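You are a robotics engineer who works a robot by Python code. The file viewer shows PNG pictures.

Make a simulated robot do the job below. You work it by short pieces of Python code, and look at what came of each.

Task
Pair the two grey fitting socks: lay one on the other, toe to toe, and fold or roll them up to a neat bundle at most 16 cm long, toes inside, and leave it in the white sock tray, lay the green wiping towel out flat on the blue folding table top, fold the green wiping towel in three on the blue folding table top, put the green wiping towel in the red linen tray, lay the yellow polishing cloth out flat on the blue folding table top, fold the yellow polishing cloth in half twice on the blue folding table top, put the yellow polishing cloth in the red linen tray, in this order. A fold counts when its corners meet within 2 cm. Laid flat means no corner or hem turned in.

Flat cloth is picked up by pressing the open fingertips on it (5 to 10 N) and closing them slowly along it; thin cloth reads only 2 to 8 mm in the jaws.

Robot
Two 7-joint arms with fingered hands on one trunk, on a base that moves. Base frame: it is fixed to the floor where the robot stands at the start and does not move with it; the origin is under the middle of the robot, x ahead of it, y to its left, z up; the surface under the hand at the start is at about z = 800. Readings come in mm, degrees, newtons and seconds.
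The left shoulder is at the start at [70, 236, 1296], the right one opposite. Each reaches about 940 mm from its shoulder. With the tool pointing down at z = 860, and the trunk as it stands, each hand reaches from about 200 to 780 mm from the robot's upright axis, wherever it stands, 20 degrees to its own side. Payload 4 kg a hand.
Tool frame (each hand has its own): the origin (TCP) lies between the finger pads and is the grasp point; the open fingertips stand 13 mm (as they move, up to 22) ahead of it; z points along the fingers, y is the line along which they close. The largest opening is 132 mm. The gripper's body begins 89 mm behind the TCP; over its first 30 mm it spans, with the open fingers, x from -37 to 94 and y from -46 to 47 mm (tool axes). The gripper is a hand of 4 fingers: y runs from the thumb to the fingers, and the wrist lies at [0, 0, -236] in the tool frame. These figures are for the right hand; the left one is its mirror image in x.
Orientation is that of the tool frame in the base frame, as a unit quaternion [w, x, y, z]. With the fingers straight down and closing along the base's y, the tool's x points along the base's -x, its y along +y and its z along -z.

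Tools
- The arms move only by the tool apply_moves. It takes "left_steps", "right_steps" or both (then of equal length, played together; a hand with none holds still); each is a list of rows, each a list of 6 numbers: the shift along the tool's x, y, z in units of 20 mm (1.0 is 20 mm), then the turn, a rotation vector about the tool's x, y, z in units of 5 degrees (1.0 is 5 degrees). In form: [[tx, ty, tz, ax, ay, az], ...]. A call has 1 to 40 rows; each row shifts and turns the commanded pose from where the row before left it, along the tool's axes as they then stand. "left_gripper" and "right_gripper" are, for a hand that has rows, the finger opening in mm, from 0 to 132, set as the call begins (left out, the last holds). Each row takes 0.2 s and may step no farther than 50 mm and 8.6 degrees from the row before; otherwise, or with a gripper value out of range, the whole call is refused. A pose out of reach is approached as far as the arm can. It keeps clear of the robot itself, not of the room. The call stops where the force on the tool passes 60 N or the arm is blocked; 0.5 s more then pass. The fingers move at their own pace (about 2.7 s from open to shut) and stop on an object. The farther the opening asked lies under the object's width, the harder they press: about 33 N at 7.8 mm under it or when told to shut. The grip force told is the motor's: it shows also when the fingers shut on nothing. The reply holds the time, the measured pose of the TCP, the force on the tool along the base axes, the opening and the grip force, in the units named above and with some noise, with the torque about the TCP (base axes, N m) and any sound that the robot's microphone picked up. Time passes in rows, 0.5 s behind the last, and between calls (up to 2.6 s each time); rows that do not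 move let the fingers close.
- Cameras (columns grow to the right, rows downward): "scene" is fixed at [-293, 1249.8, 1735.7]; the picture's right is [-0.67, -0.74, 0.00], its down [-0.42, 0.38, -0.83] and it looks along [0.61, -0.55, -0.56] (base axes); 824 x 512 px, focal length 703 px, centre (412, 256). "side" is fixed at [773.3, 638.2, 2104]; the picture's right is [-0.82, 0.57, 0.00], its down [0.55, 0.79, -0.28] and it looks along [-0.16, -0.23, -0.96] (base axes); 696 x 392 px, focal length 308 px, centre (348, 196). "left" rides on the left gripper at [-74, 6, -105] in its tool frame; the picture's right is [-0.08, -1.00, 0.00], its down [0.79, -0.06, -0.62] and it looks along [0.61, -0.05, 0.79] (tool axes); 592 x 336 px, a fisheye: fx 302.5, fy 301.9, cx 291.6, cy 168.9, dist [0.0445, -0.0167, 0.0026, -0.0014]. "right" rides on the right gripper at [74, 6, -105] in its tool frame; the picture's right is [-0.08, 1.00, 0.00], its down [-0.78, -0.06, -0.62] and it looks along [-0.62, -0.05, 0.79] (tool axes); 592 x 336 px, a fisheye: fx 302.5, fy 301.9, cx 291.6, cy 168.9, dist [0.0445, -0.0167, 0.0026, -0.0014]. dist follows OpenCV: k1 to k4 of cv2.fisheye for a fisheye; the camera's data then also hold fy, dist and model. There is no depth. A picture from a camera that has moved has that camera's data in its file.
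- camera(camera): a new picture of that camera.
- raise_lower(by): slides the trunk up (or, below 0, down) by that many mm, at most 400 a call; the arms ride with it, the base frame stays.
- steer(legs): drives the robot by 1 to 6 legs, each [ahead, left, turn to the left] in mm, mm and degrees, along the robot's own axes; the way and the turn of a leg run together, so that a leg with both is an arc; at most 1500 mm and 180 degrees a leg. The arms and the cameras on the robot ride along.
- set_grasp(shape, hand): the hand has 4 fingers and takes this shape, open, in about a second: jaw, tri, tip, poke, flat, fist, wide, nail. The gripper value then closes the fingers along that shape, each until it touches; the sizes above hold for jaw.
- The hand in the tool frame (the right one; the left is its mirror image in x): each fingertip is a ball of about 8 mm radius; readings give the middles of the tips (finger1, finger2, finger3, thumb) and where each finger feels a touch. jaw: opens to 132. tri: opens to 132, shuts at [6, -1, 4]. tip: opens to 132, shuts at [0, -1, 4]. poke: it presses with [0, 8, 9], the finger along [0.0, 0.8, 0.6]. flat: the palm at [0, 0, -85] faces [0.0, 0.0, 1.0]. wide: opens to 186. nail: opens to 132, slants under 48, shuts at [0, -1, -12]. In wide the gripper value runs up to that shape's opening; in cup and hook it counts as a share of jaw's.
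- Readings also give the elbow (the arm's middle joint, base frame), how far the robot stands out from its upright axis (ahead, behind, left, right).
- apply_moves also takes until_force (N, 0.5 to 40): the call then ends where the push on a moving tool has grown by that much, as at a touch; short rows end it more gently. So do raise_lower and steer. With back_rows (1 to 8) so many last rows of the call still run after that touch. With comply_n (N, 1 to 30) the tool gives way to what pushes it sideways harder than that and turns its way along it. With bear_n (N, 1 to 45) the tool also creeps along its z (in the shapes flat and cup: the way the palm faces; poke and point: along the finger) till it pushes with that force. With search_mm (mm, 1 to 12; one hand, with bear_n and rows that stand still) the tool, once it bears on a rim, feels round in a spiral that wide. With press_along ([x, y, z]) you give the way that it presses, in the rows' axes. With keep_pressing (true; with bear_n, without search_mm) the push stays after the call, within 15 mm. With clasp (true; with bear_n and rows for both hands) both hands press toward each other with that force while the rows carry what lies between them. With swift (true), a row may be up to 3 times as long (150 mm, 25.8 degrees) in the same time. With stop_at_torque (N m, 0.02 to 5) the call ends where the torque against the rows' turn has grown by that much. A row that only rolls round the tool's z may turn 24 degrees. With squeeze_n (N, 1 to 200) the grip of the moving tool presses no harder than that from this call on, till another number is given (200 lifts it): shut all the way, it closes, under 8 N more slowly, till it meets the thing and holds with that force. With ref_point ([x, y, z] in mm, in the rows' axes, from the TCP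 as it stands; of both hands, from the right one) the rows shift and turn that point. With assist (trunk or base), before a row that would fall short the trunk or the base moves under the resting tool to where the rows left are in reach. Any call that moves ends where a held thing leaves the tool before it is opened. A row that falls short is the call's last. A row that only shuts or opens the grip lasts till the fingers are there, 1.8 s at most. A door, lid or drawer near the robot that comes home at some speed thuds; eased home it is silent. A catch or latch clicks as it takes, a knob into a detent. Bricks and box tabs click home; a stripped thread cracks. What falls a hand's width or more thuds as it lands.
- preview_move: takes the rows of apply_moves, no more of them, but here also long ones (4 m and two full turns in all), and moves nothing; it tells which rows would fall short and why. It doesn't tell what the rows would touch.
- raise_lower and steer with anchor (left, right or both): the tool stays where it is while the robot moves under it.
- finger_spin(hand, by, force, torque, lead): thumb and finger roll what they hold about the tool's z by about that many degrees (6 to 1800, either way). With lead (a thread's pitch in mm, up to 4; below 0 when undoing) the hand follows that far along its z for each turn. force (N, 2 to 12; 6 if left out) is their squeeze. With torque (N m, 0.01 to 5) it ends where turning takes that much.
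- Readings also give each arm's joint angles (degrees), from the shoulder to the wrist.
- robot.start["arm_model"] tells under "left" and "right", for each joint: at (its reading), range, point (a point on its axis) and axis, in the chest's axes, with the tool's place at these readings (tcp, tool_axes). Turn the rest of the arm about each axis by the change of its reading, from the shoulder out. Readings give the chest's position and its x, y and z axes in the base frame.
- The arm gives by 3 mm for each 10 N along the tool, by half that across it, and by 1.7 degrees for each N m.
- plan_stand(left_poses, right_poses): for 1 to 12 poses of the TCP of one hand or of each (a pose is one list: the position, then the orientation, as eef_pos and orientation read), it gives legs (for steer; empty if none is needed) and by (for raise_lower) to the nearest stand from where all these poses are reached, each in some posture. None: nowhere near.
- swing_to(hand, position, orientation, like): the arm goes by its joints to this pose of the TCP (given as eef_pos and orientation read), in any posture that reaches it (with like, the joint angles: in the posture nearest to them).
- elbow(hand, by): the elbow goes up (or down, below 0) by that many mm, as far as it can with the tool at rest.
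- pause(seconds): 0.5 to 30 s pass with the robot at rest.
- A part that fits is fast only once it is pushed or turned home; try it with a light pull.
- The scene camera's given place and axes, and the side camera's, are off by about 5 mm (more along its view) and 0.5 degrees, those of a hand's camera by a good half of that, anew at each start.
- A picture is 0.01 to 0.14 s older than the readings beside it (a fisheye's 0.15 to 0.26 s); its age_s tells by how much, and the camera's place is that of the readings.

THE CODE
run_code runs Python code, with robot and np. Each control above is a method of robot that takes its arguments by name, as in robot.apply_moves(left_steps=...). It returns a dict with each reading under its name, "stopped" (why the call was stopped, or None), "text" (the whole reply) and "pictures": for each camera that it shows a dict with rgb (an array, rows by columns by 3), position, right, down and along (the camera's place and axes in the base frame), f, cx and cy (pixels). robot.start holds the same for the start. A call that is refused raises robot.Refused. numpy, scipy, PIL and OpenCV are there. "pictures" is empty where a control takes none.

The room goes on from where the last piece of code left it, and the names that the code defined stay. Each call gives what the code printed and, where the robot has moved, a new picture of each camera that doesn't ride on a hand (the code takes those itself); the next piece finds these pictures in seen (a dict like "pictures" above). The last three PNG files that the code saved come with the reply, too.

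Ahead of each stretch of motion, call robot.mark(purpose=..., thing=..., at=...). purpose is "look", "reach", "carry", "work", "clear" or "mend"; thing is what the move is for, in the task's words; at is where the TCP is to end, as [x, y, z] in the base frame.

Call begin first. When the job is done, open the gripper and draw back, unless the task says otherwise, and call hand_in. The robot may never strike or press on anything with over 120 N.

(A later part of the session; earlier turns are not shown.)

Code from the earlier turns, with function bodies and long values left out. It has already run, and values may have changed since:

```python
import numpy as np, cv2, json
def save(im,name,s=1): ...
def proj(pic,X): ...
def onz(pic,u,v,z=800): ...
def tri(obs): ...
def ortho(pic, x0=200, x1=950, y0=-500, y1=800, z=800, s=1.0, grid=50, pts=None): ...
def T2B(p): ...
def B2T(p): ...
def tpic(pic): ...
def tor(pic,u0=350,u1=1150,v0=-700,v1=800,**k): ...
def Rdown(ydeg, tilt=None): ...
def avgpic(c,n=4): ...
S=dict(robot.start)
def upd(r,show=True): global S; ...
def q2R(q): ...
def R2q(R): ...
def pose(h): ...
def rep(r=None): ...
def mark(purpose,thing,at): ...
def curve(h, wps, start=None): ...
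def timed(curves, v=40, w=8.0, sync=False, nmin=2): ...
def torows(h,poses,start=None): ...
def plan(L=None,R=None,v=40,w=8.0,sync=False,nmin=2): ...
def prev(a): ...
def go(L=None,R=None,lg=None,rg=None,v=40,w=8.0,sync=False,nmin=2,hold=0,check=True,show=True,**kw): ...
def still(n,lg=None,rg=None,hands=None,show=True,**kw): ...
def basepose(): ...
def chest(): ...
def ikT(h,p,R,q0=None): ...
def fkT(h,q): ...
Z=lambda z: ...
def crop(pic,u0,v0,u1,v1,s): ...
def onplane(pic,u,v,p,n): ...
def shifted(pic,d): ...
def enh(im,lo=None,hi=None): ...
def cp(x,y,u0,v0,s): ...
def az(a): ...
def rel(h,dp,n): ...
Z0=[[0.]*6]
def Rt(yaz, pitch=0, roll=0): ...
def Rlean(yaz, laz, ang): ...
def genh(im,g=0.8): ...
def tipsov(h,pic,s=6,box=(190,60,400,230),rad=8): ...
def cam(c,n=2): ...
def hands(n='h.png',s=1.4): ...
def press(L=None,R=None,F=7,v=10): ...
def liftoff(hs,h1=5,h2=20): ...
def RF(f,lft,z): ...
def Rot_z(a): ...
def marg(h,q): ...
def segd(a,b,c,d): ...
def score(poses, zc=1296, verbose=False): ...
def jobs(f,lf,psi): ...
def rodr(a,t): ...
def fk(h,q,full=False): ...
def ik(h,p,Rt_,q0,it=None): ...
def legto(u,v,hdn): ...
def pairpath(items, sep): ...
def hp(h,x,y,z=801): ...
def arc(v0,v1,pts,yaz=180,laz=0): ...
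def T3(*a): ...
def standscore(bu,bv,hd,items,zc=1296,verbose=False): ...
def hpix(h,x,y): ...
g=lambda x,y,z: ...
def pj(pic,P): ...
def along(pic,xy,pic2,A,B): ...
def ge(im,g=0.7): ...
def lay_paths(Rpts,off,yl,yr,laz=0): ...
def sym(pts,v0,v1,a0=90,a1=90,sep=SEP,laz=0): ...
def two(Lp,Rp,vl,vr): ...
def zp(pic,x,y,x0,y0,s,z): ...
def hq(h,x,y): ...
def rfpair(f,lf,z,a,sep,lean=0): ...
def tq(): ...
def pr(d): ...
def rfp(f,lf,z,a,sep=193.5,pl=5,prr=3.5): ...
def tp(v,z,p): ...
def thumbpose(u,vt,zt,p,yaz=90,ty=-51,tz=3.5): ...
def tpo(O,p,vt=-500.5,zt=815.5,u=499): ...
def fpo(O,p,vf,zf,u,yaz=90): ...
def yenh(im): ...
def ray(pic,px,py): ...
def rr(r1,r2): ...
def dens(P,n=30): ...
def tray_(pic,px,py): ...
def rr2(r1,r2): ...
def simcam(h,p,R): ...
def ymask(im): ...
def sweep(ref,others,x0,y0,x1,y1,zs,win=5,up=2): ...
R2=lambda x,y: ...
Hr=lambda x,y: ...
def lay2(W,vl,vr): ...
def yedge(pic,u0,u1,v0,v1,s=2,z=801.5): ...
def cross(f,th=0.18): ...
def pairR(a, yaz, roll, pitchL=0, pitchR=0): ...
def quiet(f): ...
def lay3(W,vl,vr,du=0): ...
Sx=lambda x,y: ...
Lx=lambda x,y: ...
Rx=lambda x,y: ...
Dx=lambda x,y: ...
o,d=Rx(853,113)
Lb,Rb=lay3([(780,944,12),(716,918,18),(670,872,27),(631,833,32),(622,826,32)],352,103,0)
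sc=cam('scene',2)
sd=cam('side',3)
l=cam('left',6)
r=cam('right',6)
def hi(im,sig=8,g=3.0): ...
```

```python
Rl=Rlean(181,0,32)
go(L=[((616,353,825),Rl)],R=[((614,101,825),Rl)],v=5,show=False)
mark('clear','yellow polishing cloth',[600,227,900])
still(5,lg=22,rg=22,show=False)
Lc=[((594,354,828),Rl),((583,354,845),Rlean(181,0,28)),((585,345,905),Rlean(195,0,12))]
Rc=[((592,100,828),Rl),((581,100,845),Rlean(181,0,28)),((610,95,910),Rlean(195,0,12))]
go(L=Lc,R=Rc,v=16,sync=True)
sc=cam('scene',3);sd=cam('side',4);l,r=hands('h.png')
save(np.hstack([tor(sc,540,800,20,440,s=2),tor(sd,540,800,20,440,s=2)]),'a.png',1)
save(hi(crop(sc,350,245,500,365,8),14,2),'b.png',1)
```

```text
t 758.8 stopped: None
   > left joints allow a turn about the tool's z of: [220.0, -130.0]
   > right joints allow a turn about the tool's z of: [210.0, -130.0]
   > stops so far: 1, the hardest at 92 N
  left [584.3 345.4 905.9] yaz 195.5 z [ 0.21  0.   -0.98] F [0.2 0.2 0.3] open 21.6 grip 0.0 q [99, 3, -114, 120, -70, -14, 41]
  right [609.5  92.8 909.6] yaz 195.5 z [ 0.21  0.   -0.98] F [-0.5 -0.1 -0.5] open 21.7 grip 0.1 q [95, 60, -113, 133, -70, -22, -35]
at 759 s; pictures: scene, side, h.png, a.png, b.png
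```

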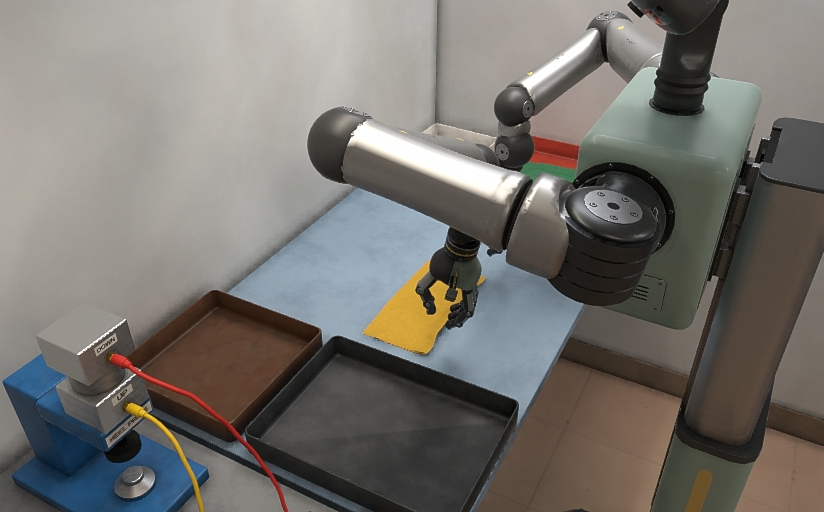

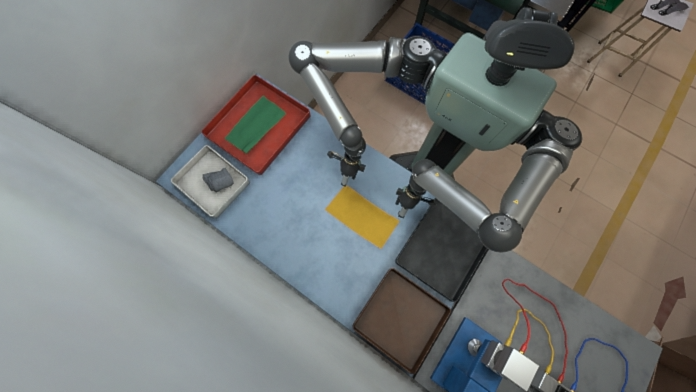

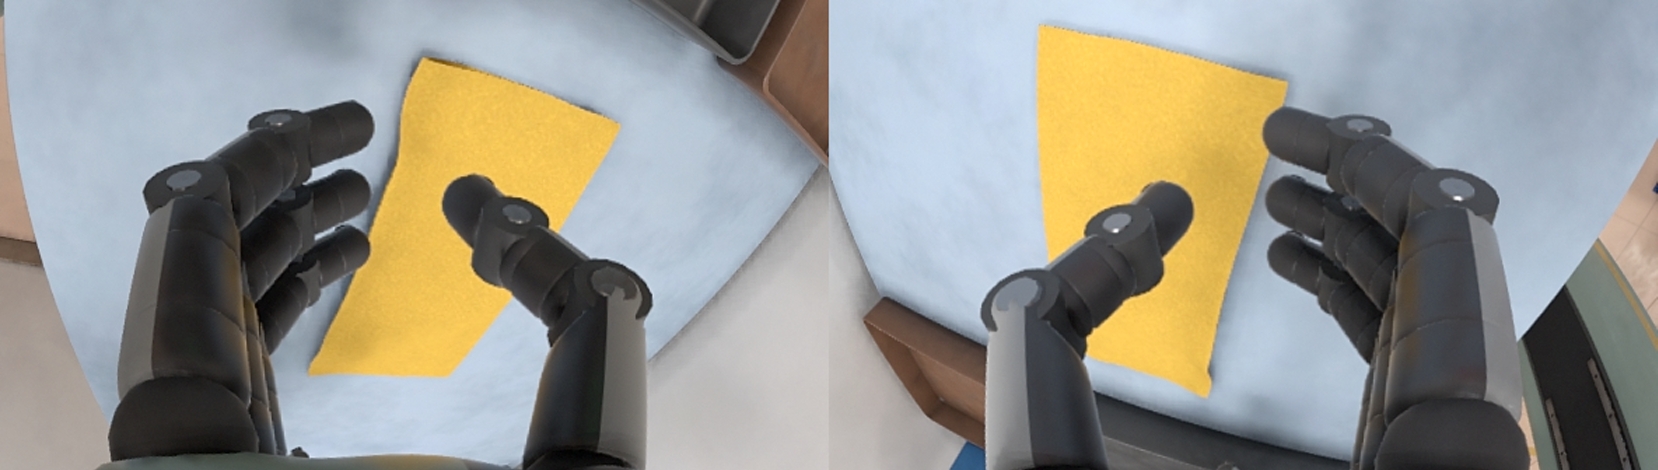

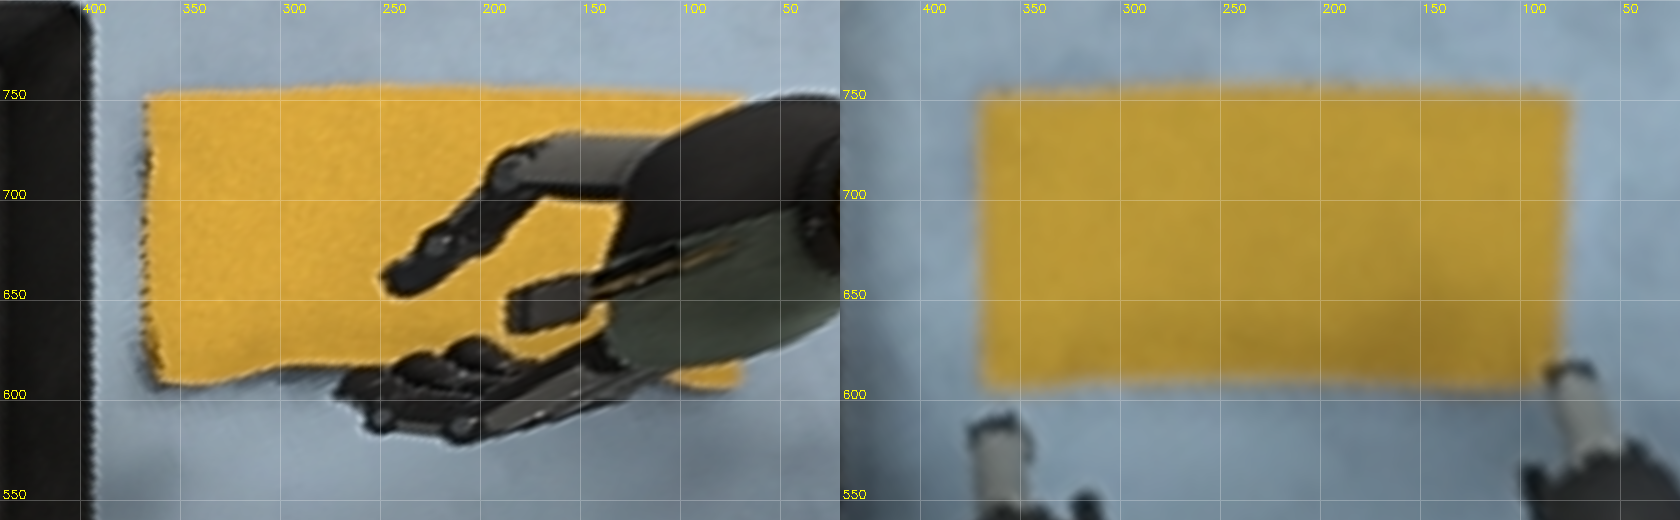

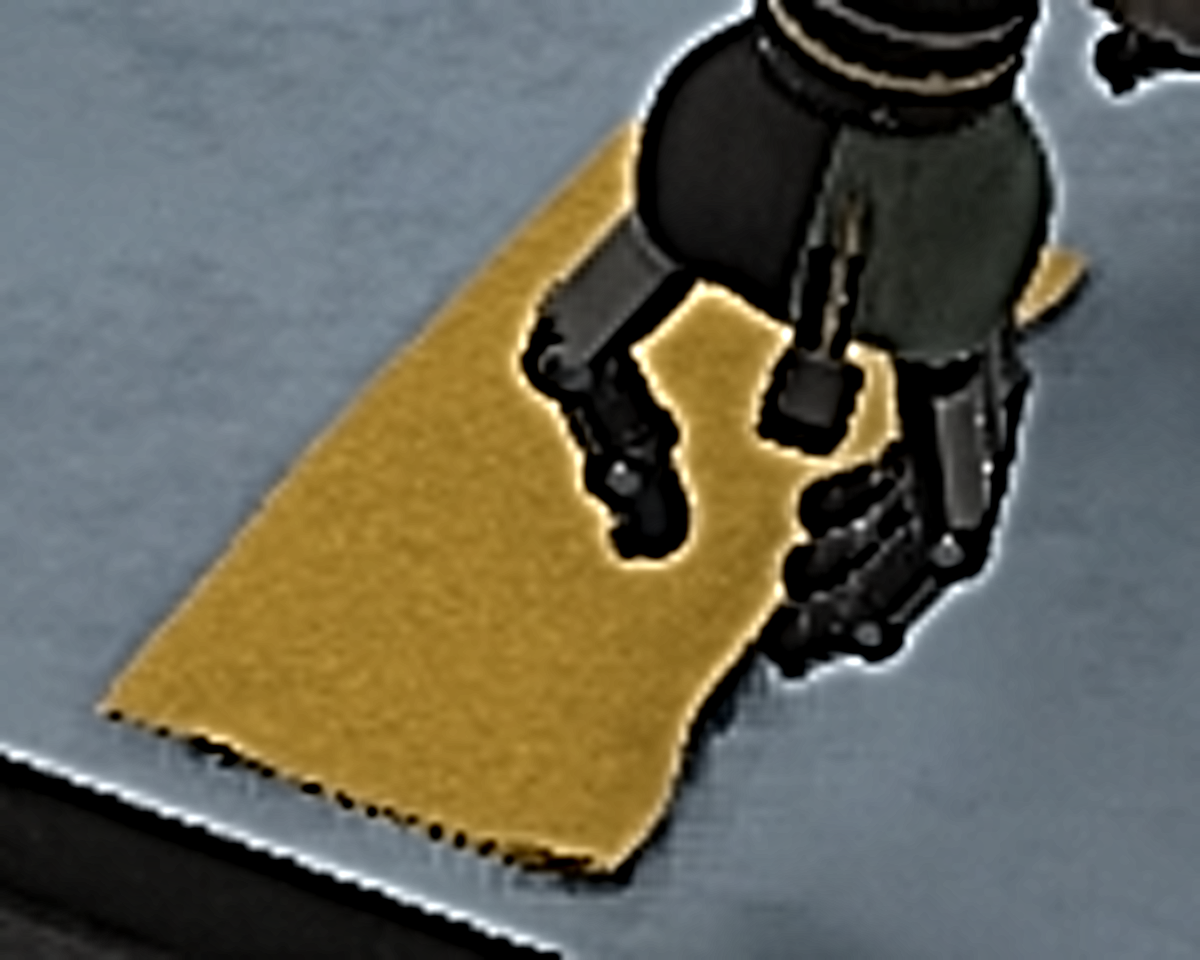

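```python
for nm,pic in [('sd',sd),('l',l),('r',r)]:
    E=yedge(pic,500,920,20,440,z=803)
    print(nm,[(v,tuple(float(x) for x in 920-np.array(cross(E[:,int((440-v)*2)]))/2)) for v in (224,)],[(u,tuple(float(x) for x in 440-np.array(cross(E[int((920-u)*2)]))/2)) for u in (627,735)])
RL2,RR2=pairR(180,270,1.5,1.3,1.0)
Lw=[((600,290,895),Rdown(235)),((626,224,858),RL2),((627,222.5,832),RL2)]
Rw=[((700,140,900),Rdown(235)),((737,220,860),RR2),((736,222.5,832),RR2)]
mark('reach','yellow polishing cloth',[681,222,817])
go(L=Lw,R=Rw,v=22,w=8,lg=50,rg=50,sync=True)
l,r=hands('h.png')
```

```text
sd [(224, (757.0, 611.5))] [(627, (369.0, 81.5)), (735, (370.0, 77.5))]
l [(224, (718.0, 529.0))] [(627, (371.0, 84.0)), (735, (372.5, 83.0))]
r [(224, (758.0, 613.0))] [(627, (377.5, 81.0)), (735, (236.5, 76.0))]
t 761.9 stopped: None
   > left joints allow a turn about the tool's z of: [150.0, -20.0]
   > right joints allow a turn about the tool's z of: [290.0, -60.0]
   > stops so far: 1, the hardest at 92 N
  left [627.2 222.1 829. ] yaz 270.1 z [ 0.03 -0.03 -1.  ] F [0.4 0.1 0.2] open 49.4 grip 0.1 q [83, -11, -110, 80, -68, -5, 92]
  right [737.5 222.6 832.1] yaz 269.8 z [-0.03 -0.01 -1.  ] F [-0.1  0.   0.1] open 48.5 grip 0.1 q [89, 21, -116, 86, -64, 2, -116]
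at 762 s; pictures: scene, side, h.png
```

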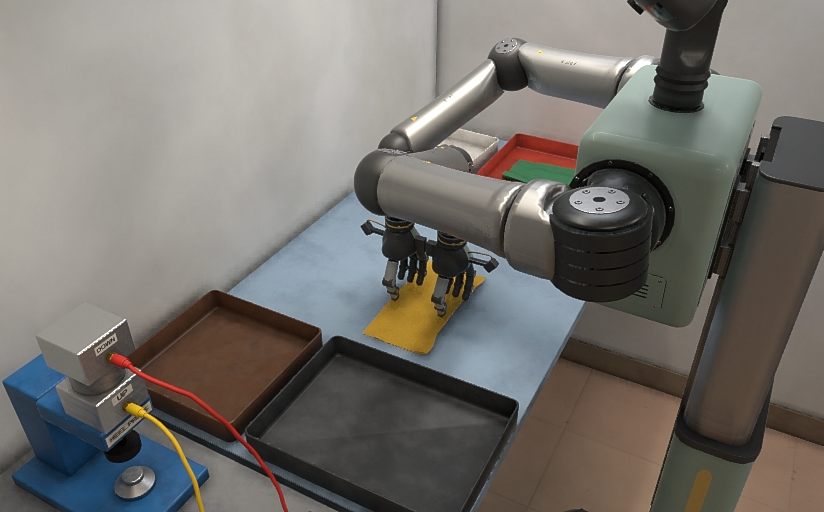

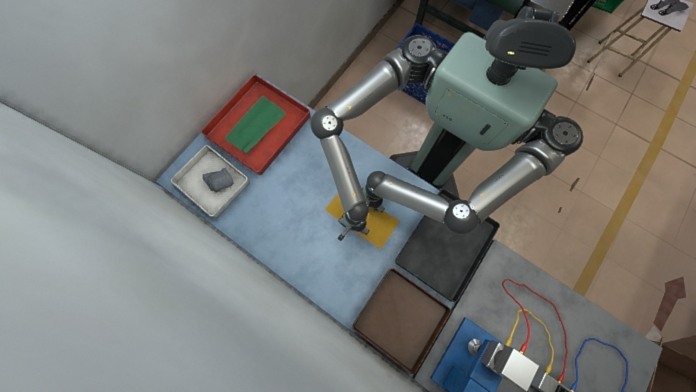

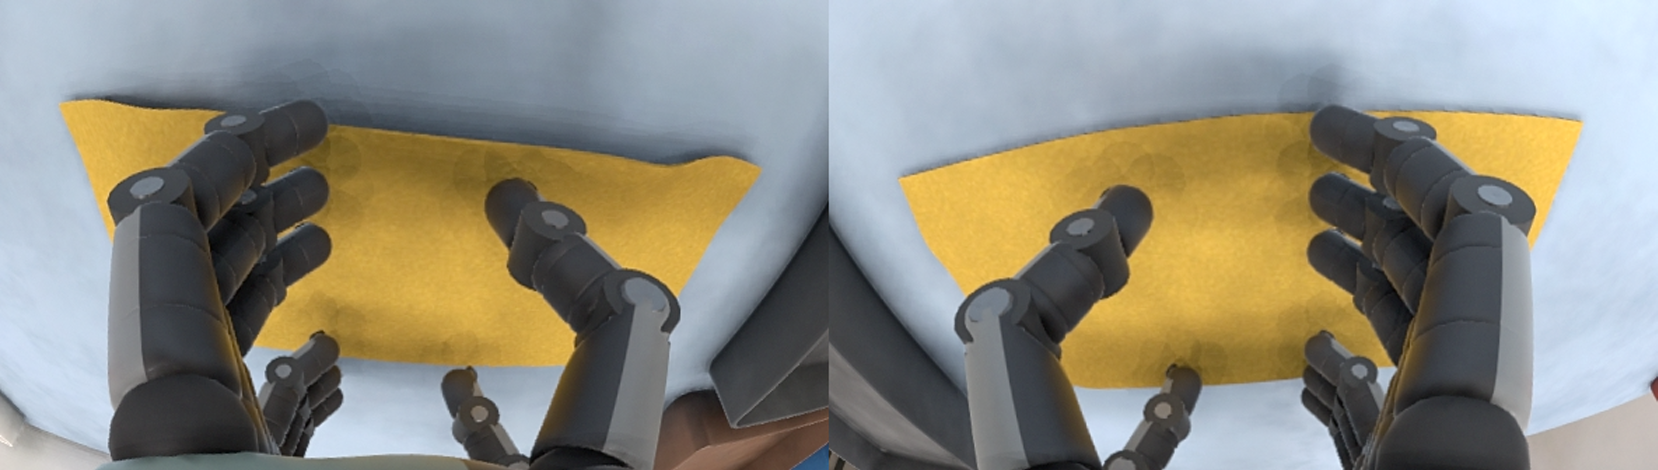

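```python
r=cam('right',10);l=cam('left',3)
im=tor(r,690,775,60,390,s=4.5,z=803,grid=10)
g=tor(r,690,775,60,390,s=4.5,z=803,grid=0).astype(np.float32)[...,:2].sum(-1)
g=cv2.GaussianBlur(g,(0,0),sigmaX=14,sigmaY=3);d=np.gradient(g,axis=0)
save(np.vstack([im,np.repeat(np.clip(128+d*150,0,255).astype(np.uint8)[...,None],3,2)]),'a.png',1)
a,b=hp('l',60,103,804),hp('l',761,170,804);c,d=hp('r',898,180,803),hp('r',1582,122,803)
print(a.round(1),b.round(1),(a+b)/2,c.round(1),d.round(1),(c+d)/2)
print(hp('l',420,131,804),hp('r',1240,116,803))
```

```text
[604.8  81.4 804. ] [608.  374.1 804. ] [606.40774619 227.74040424 804.        ] [750.1 370.7 803. ] [752.6  77.6 803. ] [751.3439781  224.11765649 803.        ]
[613.85194928 227.73252571 804.        ] [756.42442183 219.92357658 803.        ]
at 762 s; pictures: a.png
```

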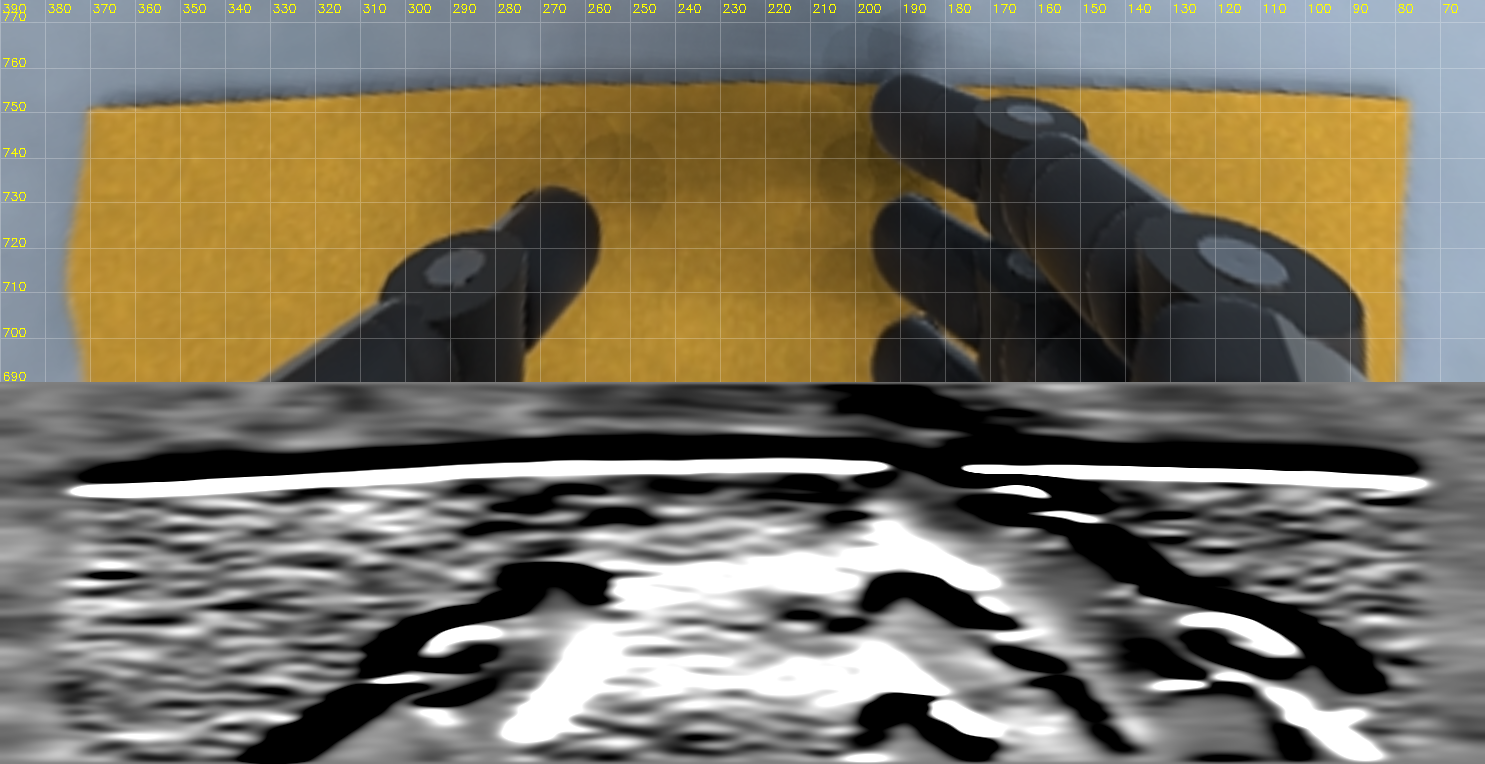

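```python
press(L=((629,225,817),RL2),R=((733.5,222.7,817),RR2),F=7,v=6)
l,r=hands('h.png')
```

```text
t 764.2 stopped: None
   > left_mean force: [-0.85, -0.41, 2.19]
   > left_touch: [-, -, -, [-6.0, -39.3, 13.9]]
   > right_mean force: [0.05, -0.43, 5.11]
   > left joints allow a turn about the tool's z of: [280.0, 0.0]
   > right joints allow a turn about the tool's z of: [300.0, -10.0]
   > stops so far: 1, the hardest at 92 N
  left [631.3 224.7 814.8] yaz 269.9 z [ 0.03 -0.02 -1.  ] F [-1.1 -0.1  6.2] open 49.5 grip 0.2 q [83, -12, -113, 78, -67, -4, 91]
  right [733.2 224.  814.9] yaz 270.5 z [-0.02 -0.01 -1.  ] F [-1.1  0.2  6.6] open 49.6 grip 0.1 q [88, 20, -118, 86, -62, 2, -115]
left torque in tool axes [ 0.2  -0.06 -0.02]
right torque in tool axes [ 0.2   0.01 -0.02]
at 764 s; pictures: scene, side, h.png
```

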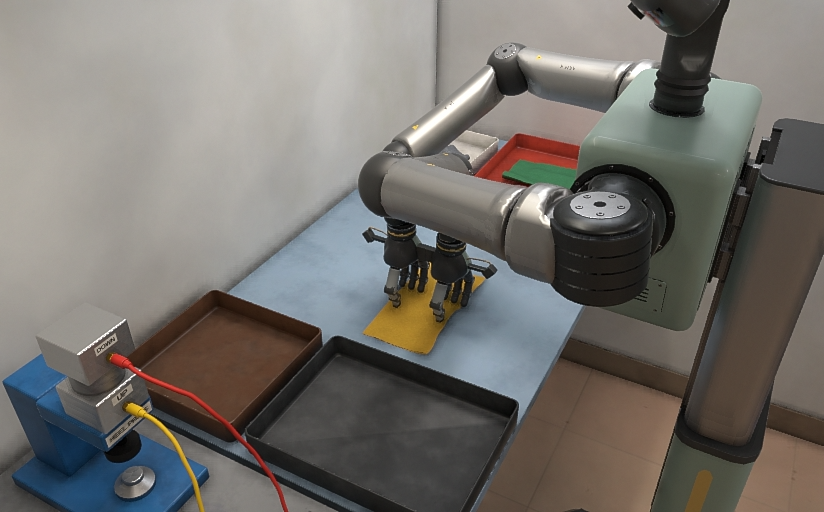

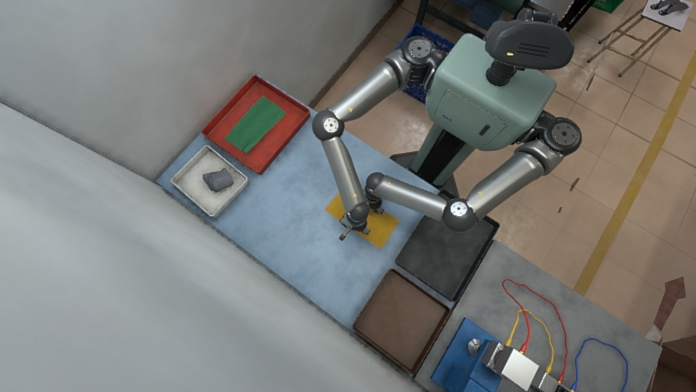

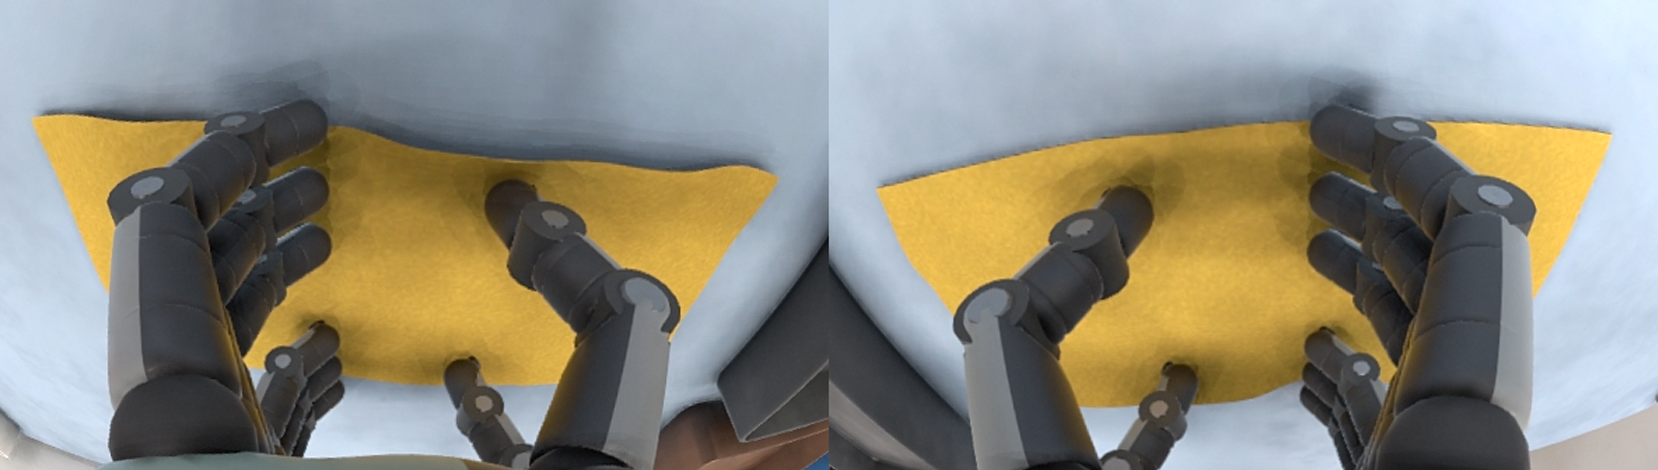

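```python
print(pr(-0.6),Z0)
row=lambda d:[-0.,0.,0.,-d/5,0.,0.]
upd(robot.apply_moves(left_steps=[row(-0.6)]+Z0*3,right_steps=[row(-0.6)]+Z0*3,bear_n=8))
for h in ['left','right']: print(h,np.round(q2R(S[h+'_orientation']).T@np.array(S[h+'_ft_torque']),2),S[h+'_fingertips'])
```

```text
[[0, 0, 0, 0.12, 0, 0]] [[0.0, 0.0, 0.0, 0.0, 0.0, 0.0]]
t 765.1 stopped: None
   > left_mean force: [-1.32, 0.11, 7.54]
   > left_touch: [[-27.6, 32.5, 14.7], -, -, [-6.4, -38.5, 14.2]]
   > right_mean force: [0.03, -1.0, 7.51]
   > left joints allow a turn about the tool's z of: [280.0, 0.0]
   > right joints allow a turn about the tool's z of: [300.0, -10.0]
   > stops so far: 1, the hardest at 92 N
  left [631.3 224.4 814.6] yaz 269.9 z [ 0.03 -0.01 -1.  ] F [-1.  -0.1  9.8] open 49.8 grip 0.0 q [83, -12, -113, 77, -67, -4, 91]
  right [733.1 224.2 814.9] yaz 270.4 z [-0.02 -0.01 -1.  ] F [ 0.2 -0.8  9.5] open 49.9 grip 0.1 q [88, 20, -118, 86, -62, 1, -116]
left [ 0.09 -0.02  0.03] [[-23.0, 33.2, 5.0], [0.5, 33.6, 5.2], [22.9, 32.4, 5.2], [0.4, -35.4, 3.6]]
right [-0.02  0.06  0.01] [[22.7, 32.7, 5.6], [-0.3, 32.7, 4.9], [-22.8, 32.7, 4.8], [-0.2, -35.4, 2.5]]
at 765 s; pictures: scene, side
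```

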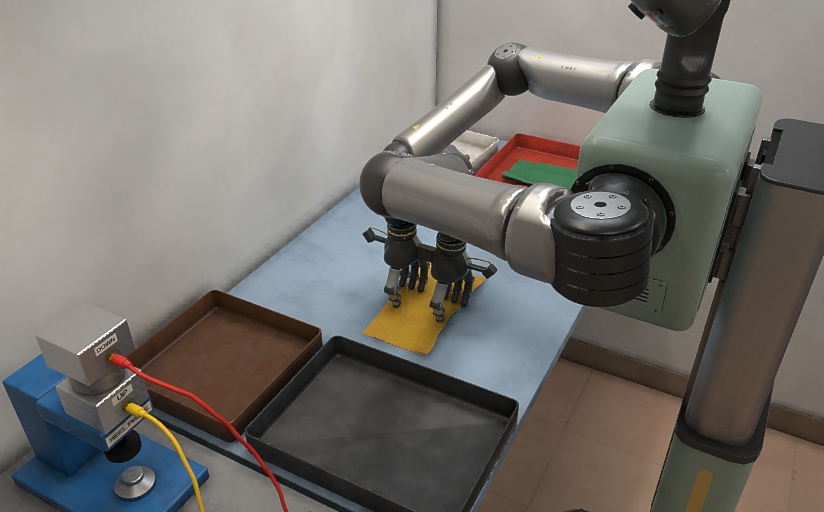

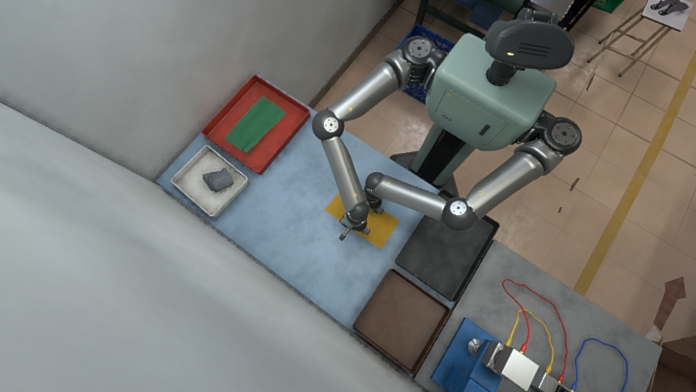

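```python
mark('work','yellow polishing cloth',[681,224,975])
rows=Z0*5+pr(0.25)*6+Z0*4
upd(robot.apply_moves(left_steps=rows,right_steps=rows,left_gripper=0,right_gripper=0,bear_n=7,squeeze_n=7))
still(2,lg=0,rg=0,squeeze_n=11,show=False)
liftoff(['left','right'],5,25)
l,r=hands('h.png');sc=cam('scene',2)
save(hi(crop(sc,350,245,500,365,8),14,1.5),'b.png',1)
```

```text
t 768.4 stopped: None
   > left_mean force: [0.47, 1.31, 7.54]
   > left_touch: [-, -, -, [-5.6, -16.9, 15.2]]
   > right_mean force: [-0.58, -0.24, 5.62]
   > left joints allow a turn about the tool's z of: [280.0, 0.0]
   > right joints allow a turn about the tool's z of: [300.0, -10.0]
   > stops so far: 1, the hardest at 92 N
  left [631.6 225.6 815.5] yaz 270.1 z [ 0.02 -0.04 -1.  ] F [1.5 0.4 5.6] open 0.3 grip 7.0 q [83, -10, -112, 79, -66, -4, 91]
  right [732.9 224.6 814. ] yaz 270.4 z [-0.02 -0.03 -1.  ] F [0.  0.1 5.9] open 7.8 grip 6.4 q [89, 20, -119, 85, -63, 1, -115]
t 772.1 stopped: None
   > left joints allow a turn about the tool's z of: [160.0, 0.0]
   > right joints allow a turn about the tool's z of: [290.0, -10.0]
   > stops so far: 1, the hardest at 92 N
  left [630.1 225.1 842.9] yaz 270.0 z [ 0.02 -0.04 -1.  ] F [ 0.2 -0.3 -1.1] open 0.3 grip 11.2 q [86, -9, -110, 83, -68, -4, 93]
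  right [732.5 224.8 842.8] yaz 270.4 z [-0.02 -0.03 -1.  ] F [ 0.1 -0.1  0.3] open 2.3 grip 11.1 q [91, 21, -117, 88, -66, 2, -113]
at 772 s; pictures: scene, side, h.png, b.png
```

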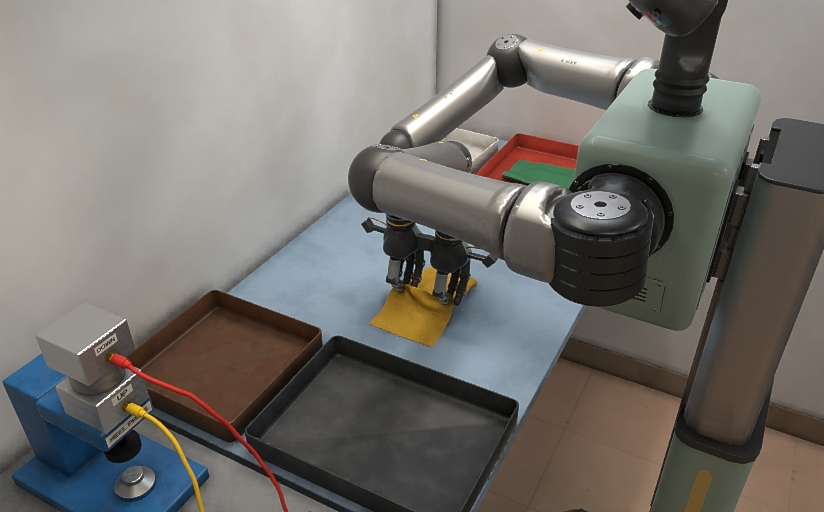

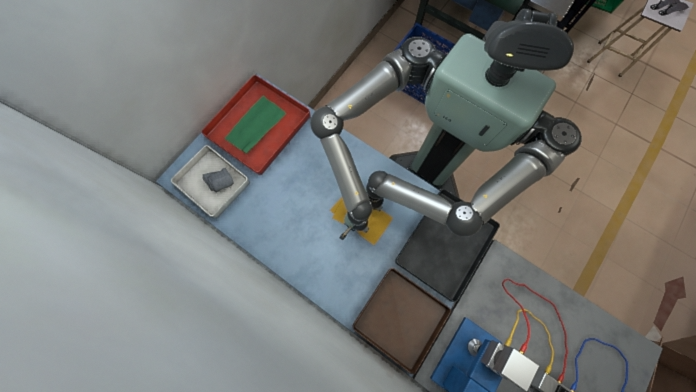

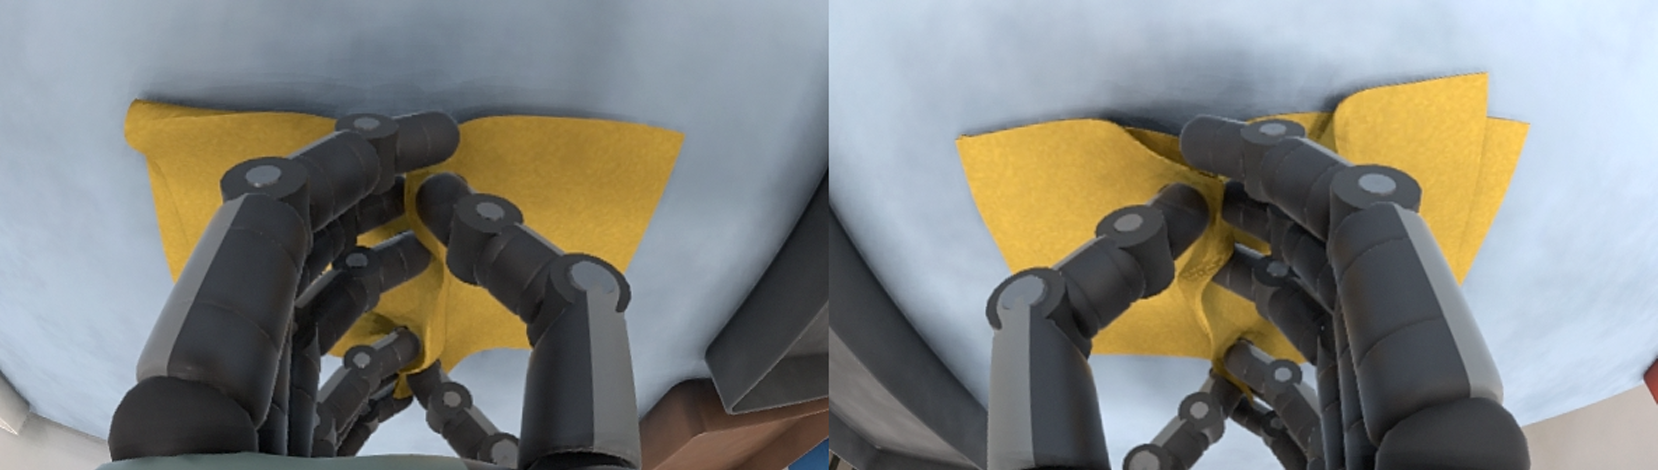

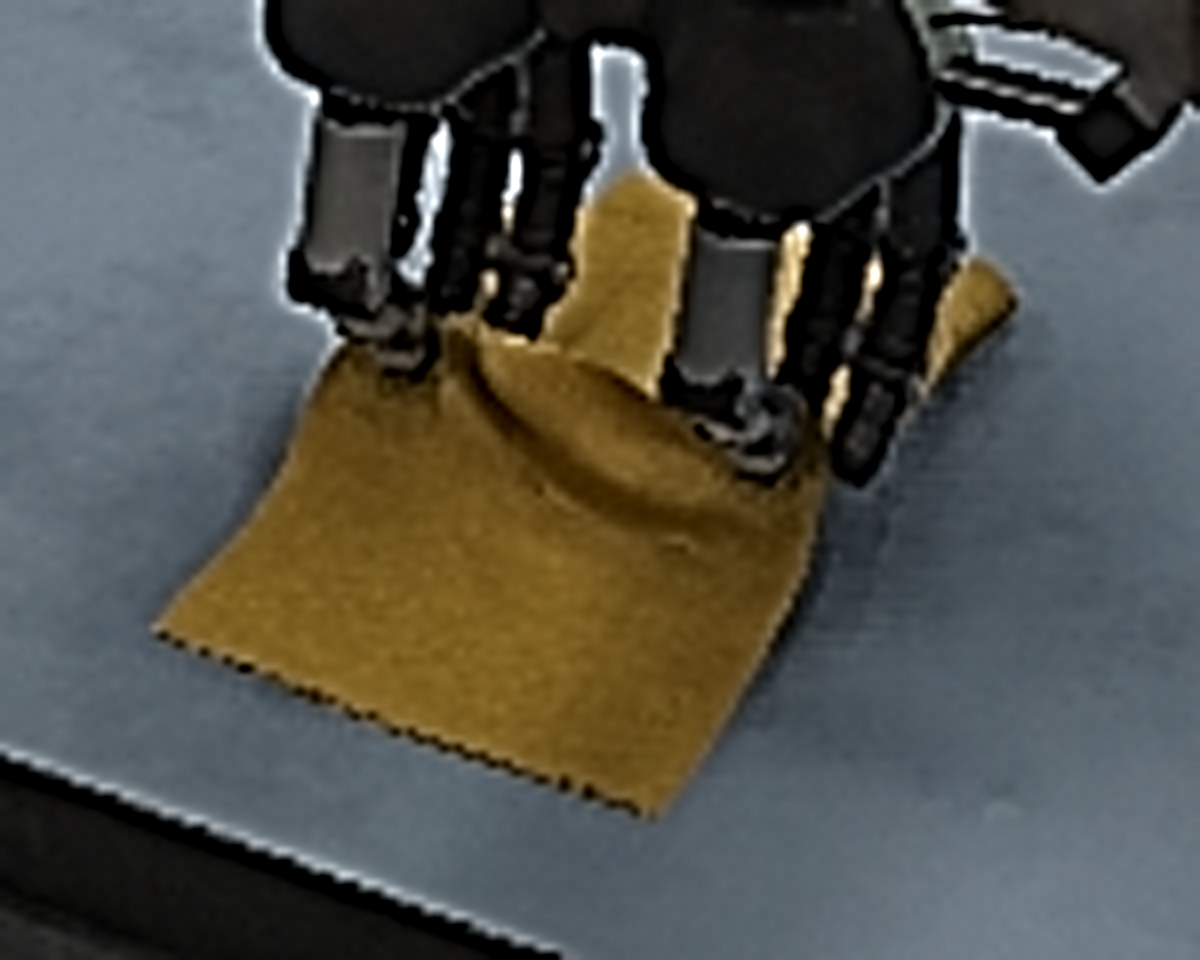

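```python
r=cam('right',6);l=cam('left',6);sd=cam('side',4)
save(hi(crop(r,170,40,420,230,5.5),14,1.2),'a.png',1)
save(hi(crop(l,200,60,400,300,4.5),14,1.2),'b.png',1)
print('right cam: top corner -v',hp('r',1487,73,803).round(1),'lower corner -v',hp('r',1530,123,801).round(1),'+v',hp('r',957,138,803).round(1),'lower hem',hp('r',1150,130,801).round(1),hp('r',1300,112,801).round(1))
print('left cam',hp('l',135,100,806).round(1),hp('l',686,135,804).round(1))
```

```text
right cam: top corner -v [761.8 125.6 803. ] lower corner -v [739.7  95.6 801. ] +v [753.1 338.3 803. ] lower hem [743.  256.4 801. ] [745.4 200.  801. ]
left cam [612.9 112.3 806. ] [607.7 337.1 804. ]
at 772 s; pictures: a.png, b.png
```

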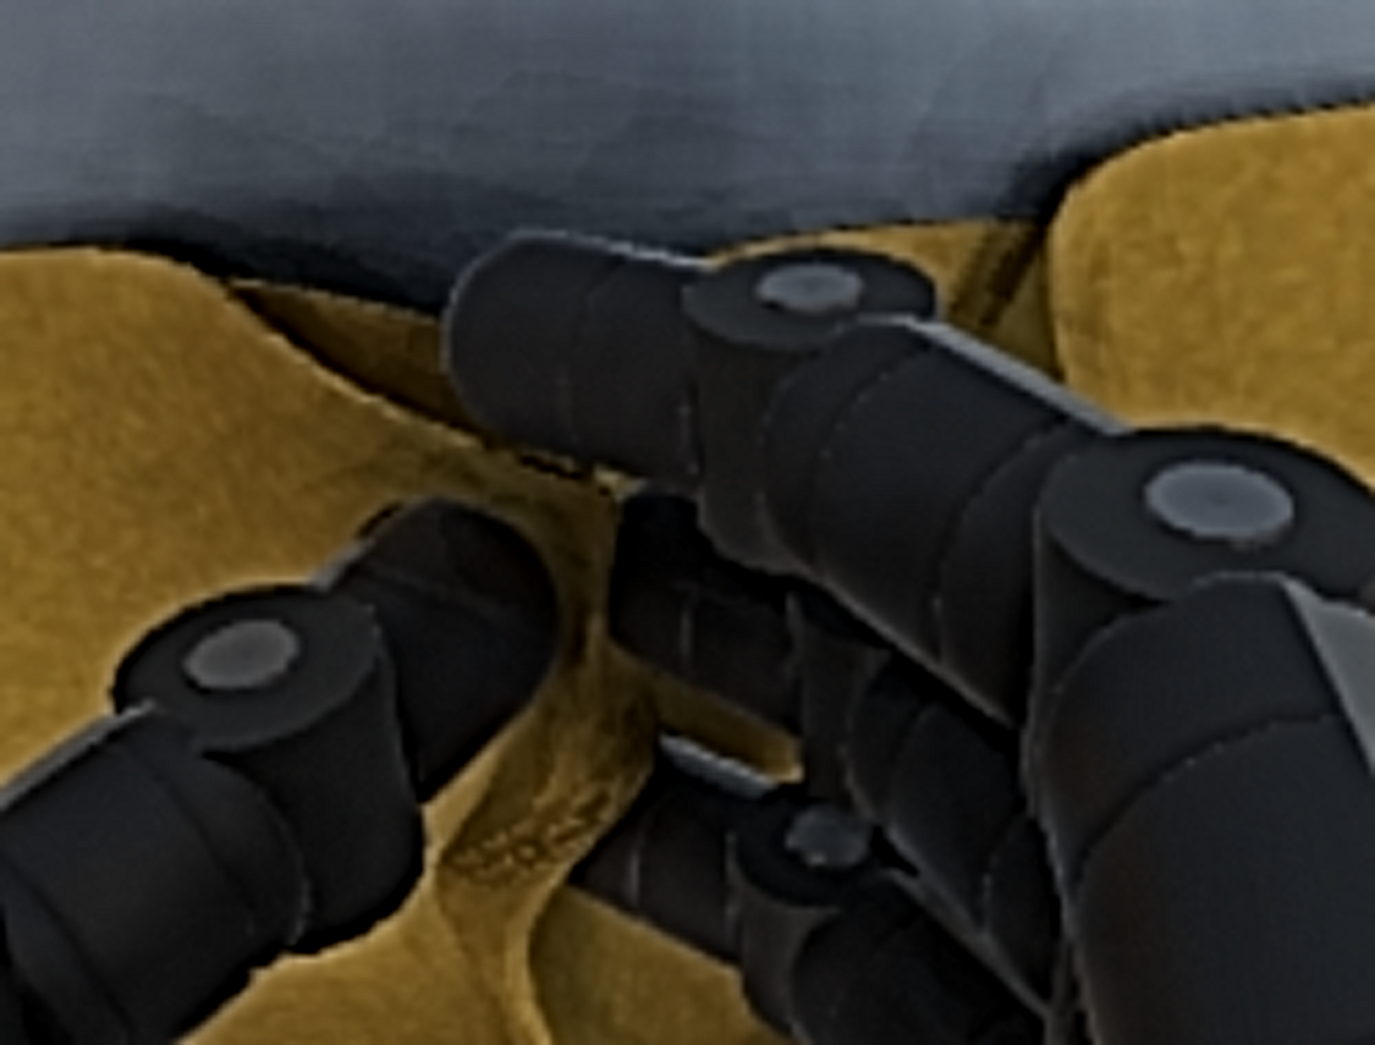

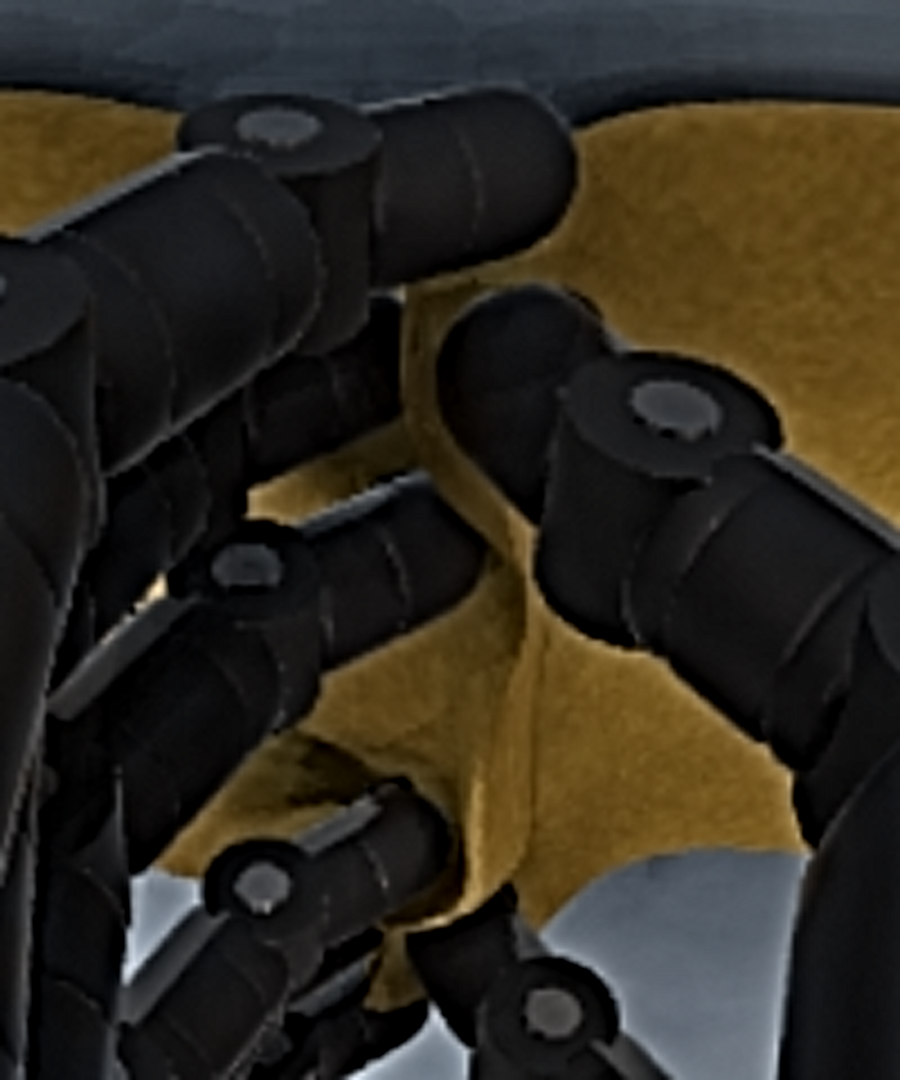

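```python
mark('mend','yellow polishing cloth',[697,230,820])
pL,RL=pose('left');pR,RR=pose('right')
go(L=[((630,225,826),RL)],R=[((732,224,826),RR)],v=8,show=False)
still(5,lg=36,rg=36,squeeze_n=30,show=False)
Rl_=Rt(270,12);Rr_=Rt(270,-12)
tl=lambda u,v,z:np.array([u,v,z])-Rl_@np.array([0,-28,4.]);tr_=lambda u,v,z:np.array([u,v,z])-Rr_@np.array([0,26,5.])
Lw=[((630,227,865),Rdown(270)),(tl(655,310,865),Rl_),(tl(688,328,845),Rl_)]
Rw=[((732,222,865),Rdown(270)),(tr_(722,160,865),Rr_),(tr_(705,136,845),Rr_)]
go(L=Lw,R=Rw,v=18,sync=True)
l,r=hands('h.png');sc=cam('scene',2);sd=cam('side',4)
save(np.hstack([tor(sc,560,800,40,420,s=2.2),tor(sd,560,800,40,420,s=2.2)]),'a.png',1)
```

```text
t 777.5 stopped: None
   > left joints allow a turn about the tool's z of: [270.0, -100.0]
   > right joints allow a turn about the tool's z of: [300.0, -60.0]
   > stops so far: 1, the hardest at 92 N
  left [688.6 300.6 856.5] yaz 269.8 z [-0.   -0.2  -0.98] F [0.1 0.9 0.1] open 36.6 grip 0.0 q [90, 9, -114, 92, -55, 1, 83]
  right [704.7 158.5 854.2] yaz 270.3 z [-0.    0.2  -0.98] F [-0.8  0.5  0.9] open 35.5 grip 0.1 q [92, 44, -116, 102, -56, 2, -124]
at 777 s; pictures: scene, side, h.png, a.png
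```

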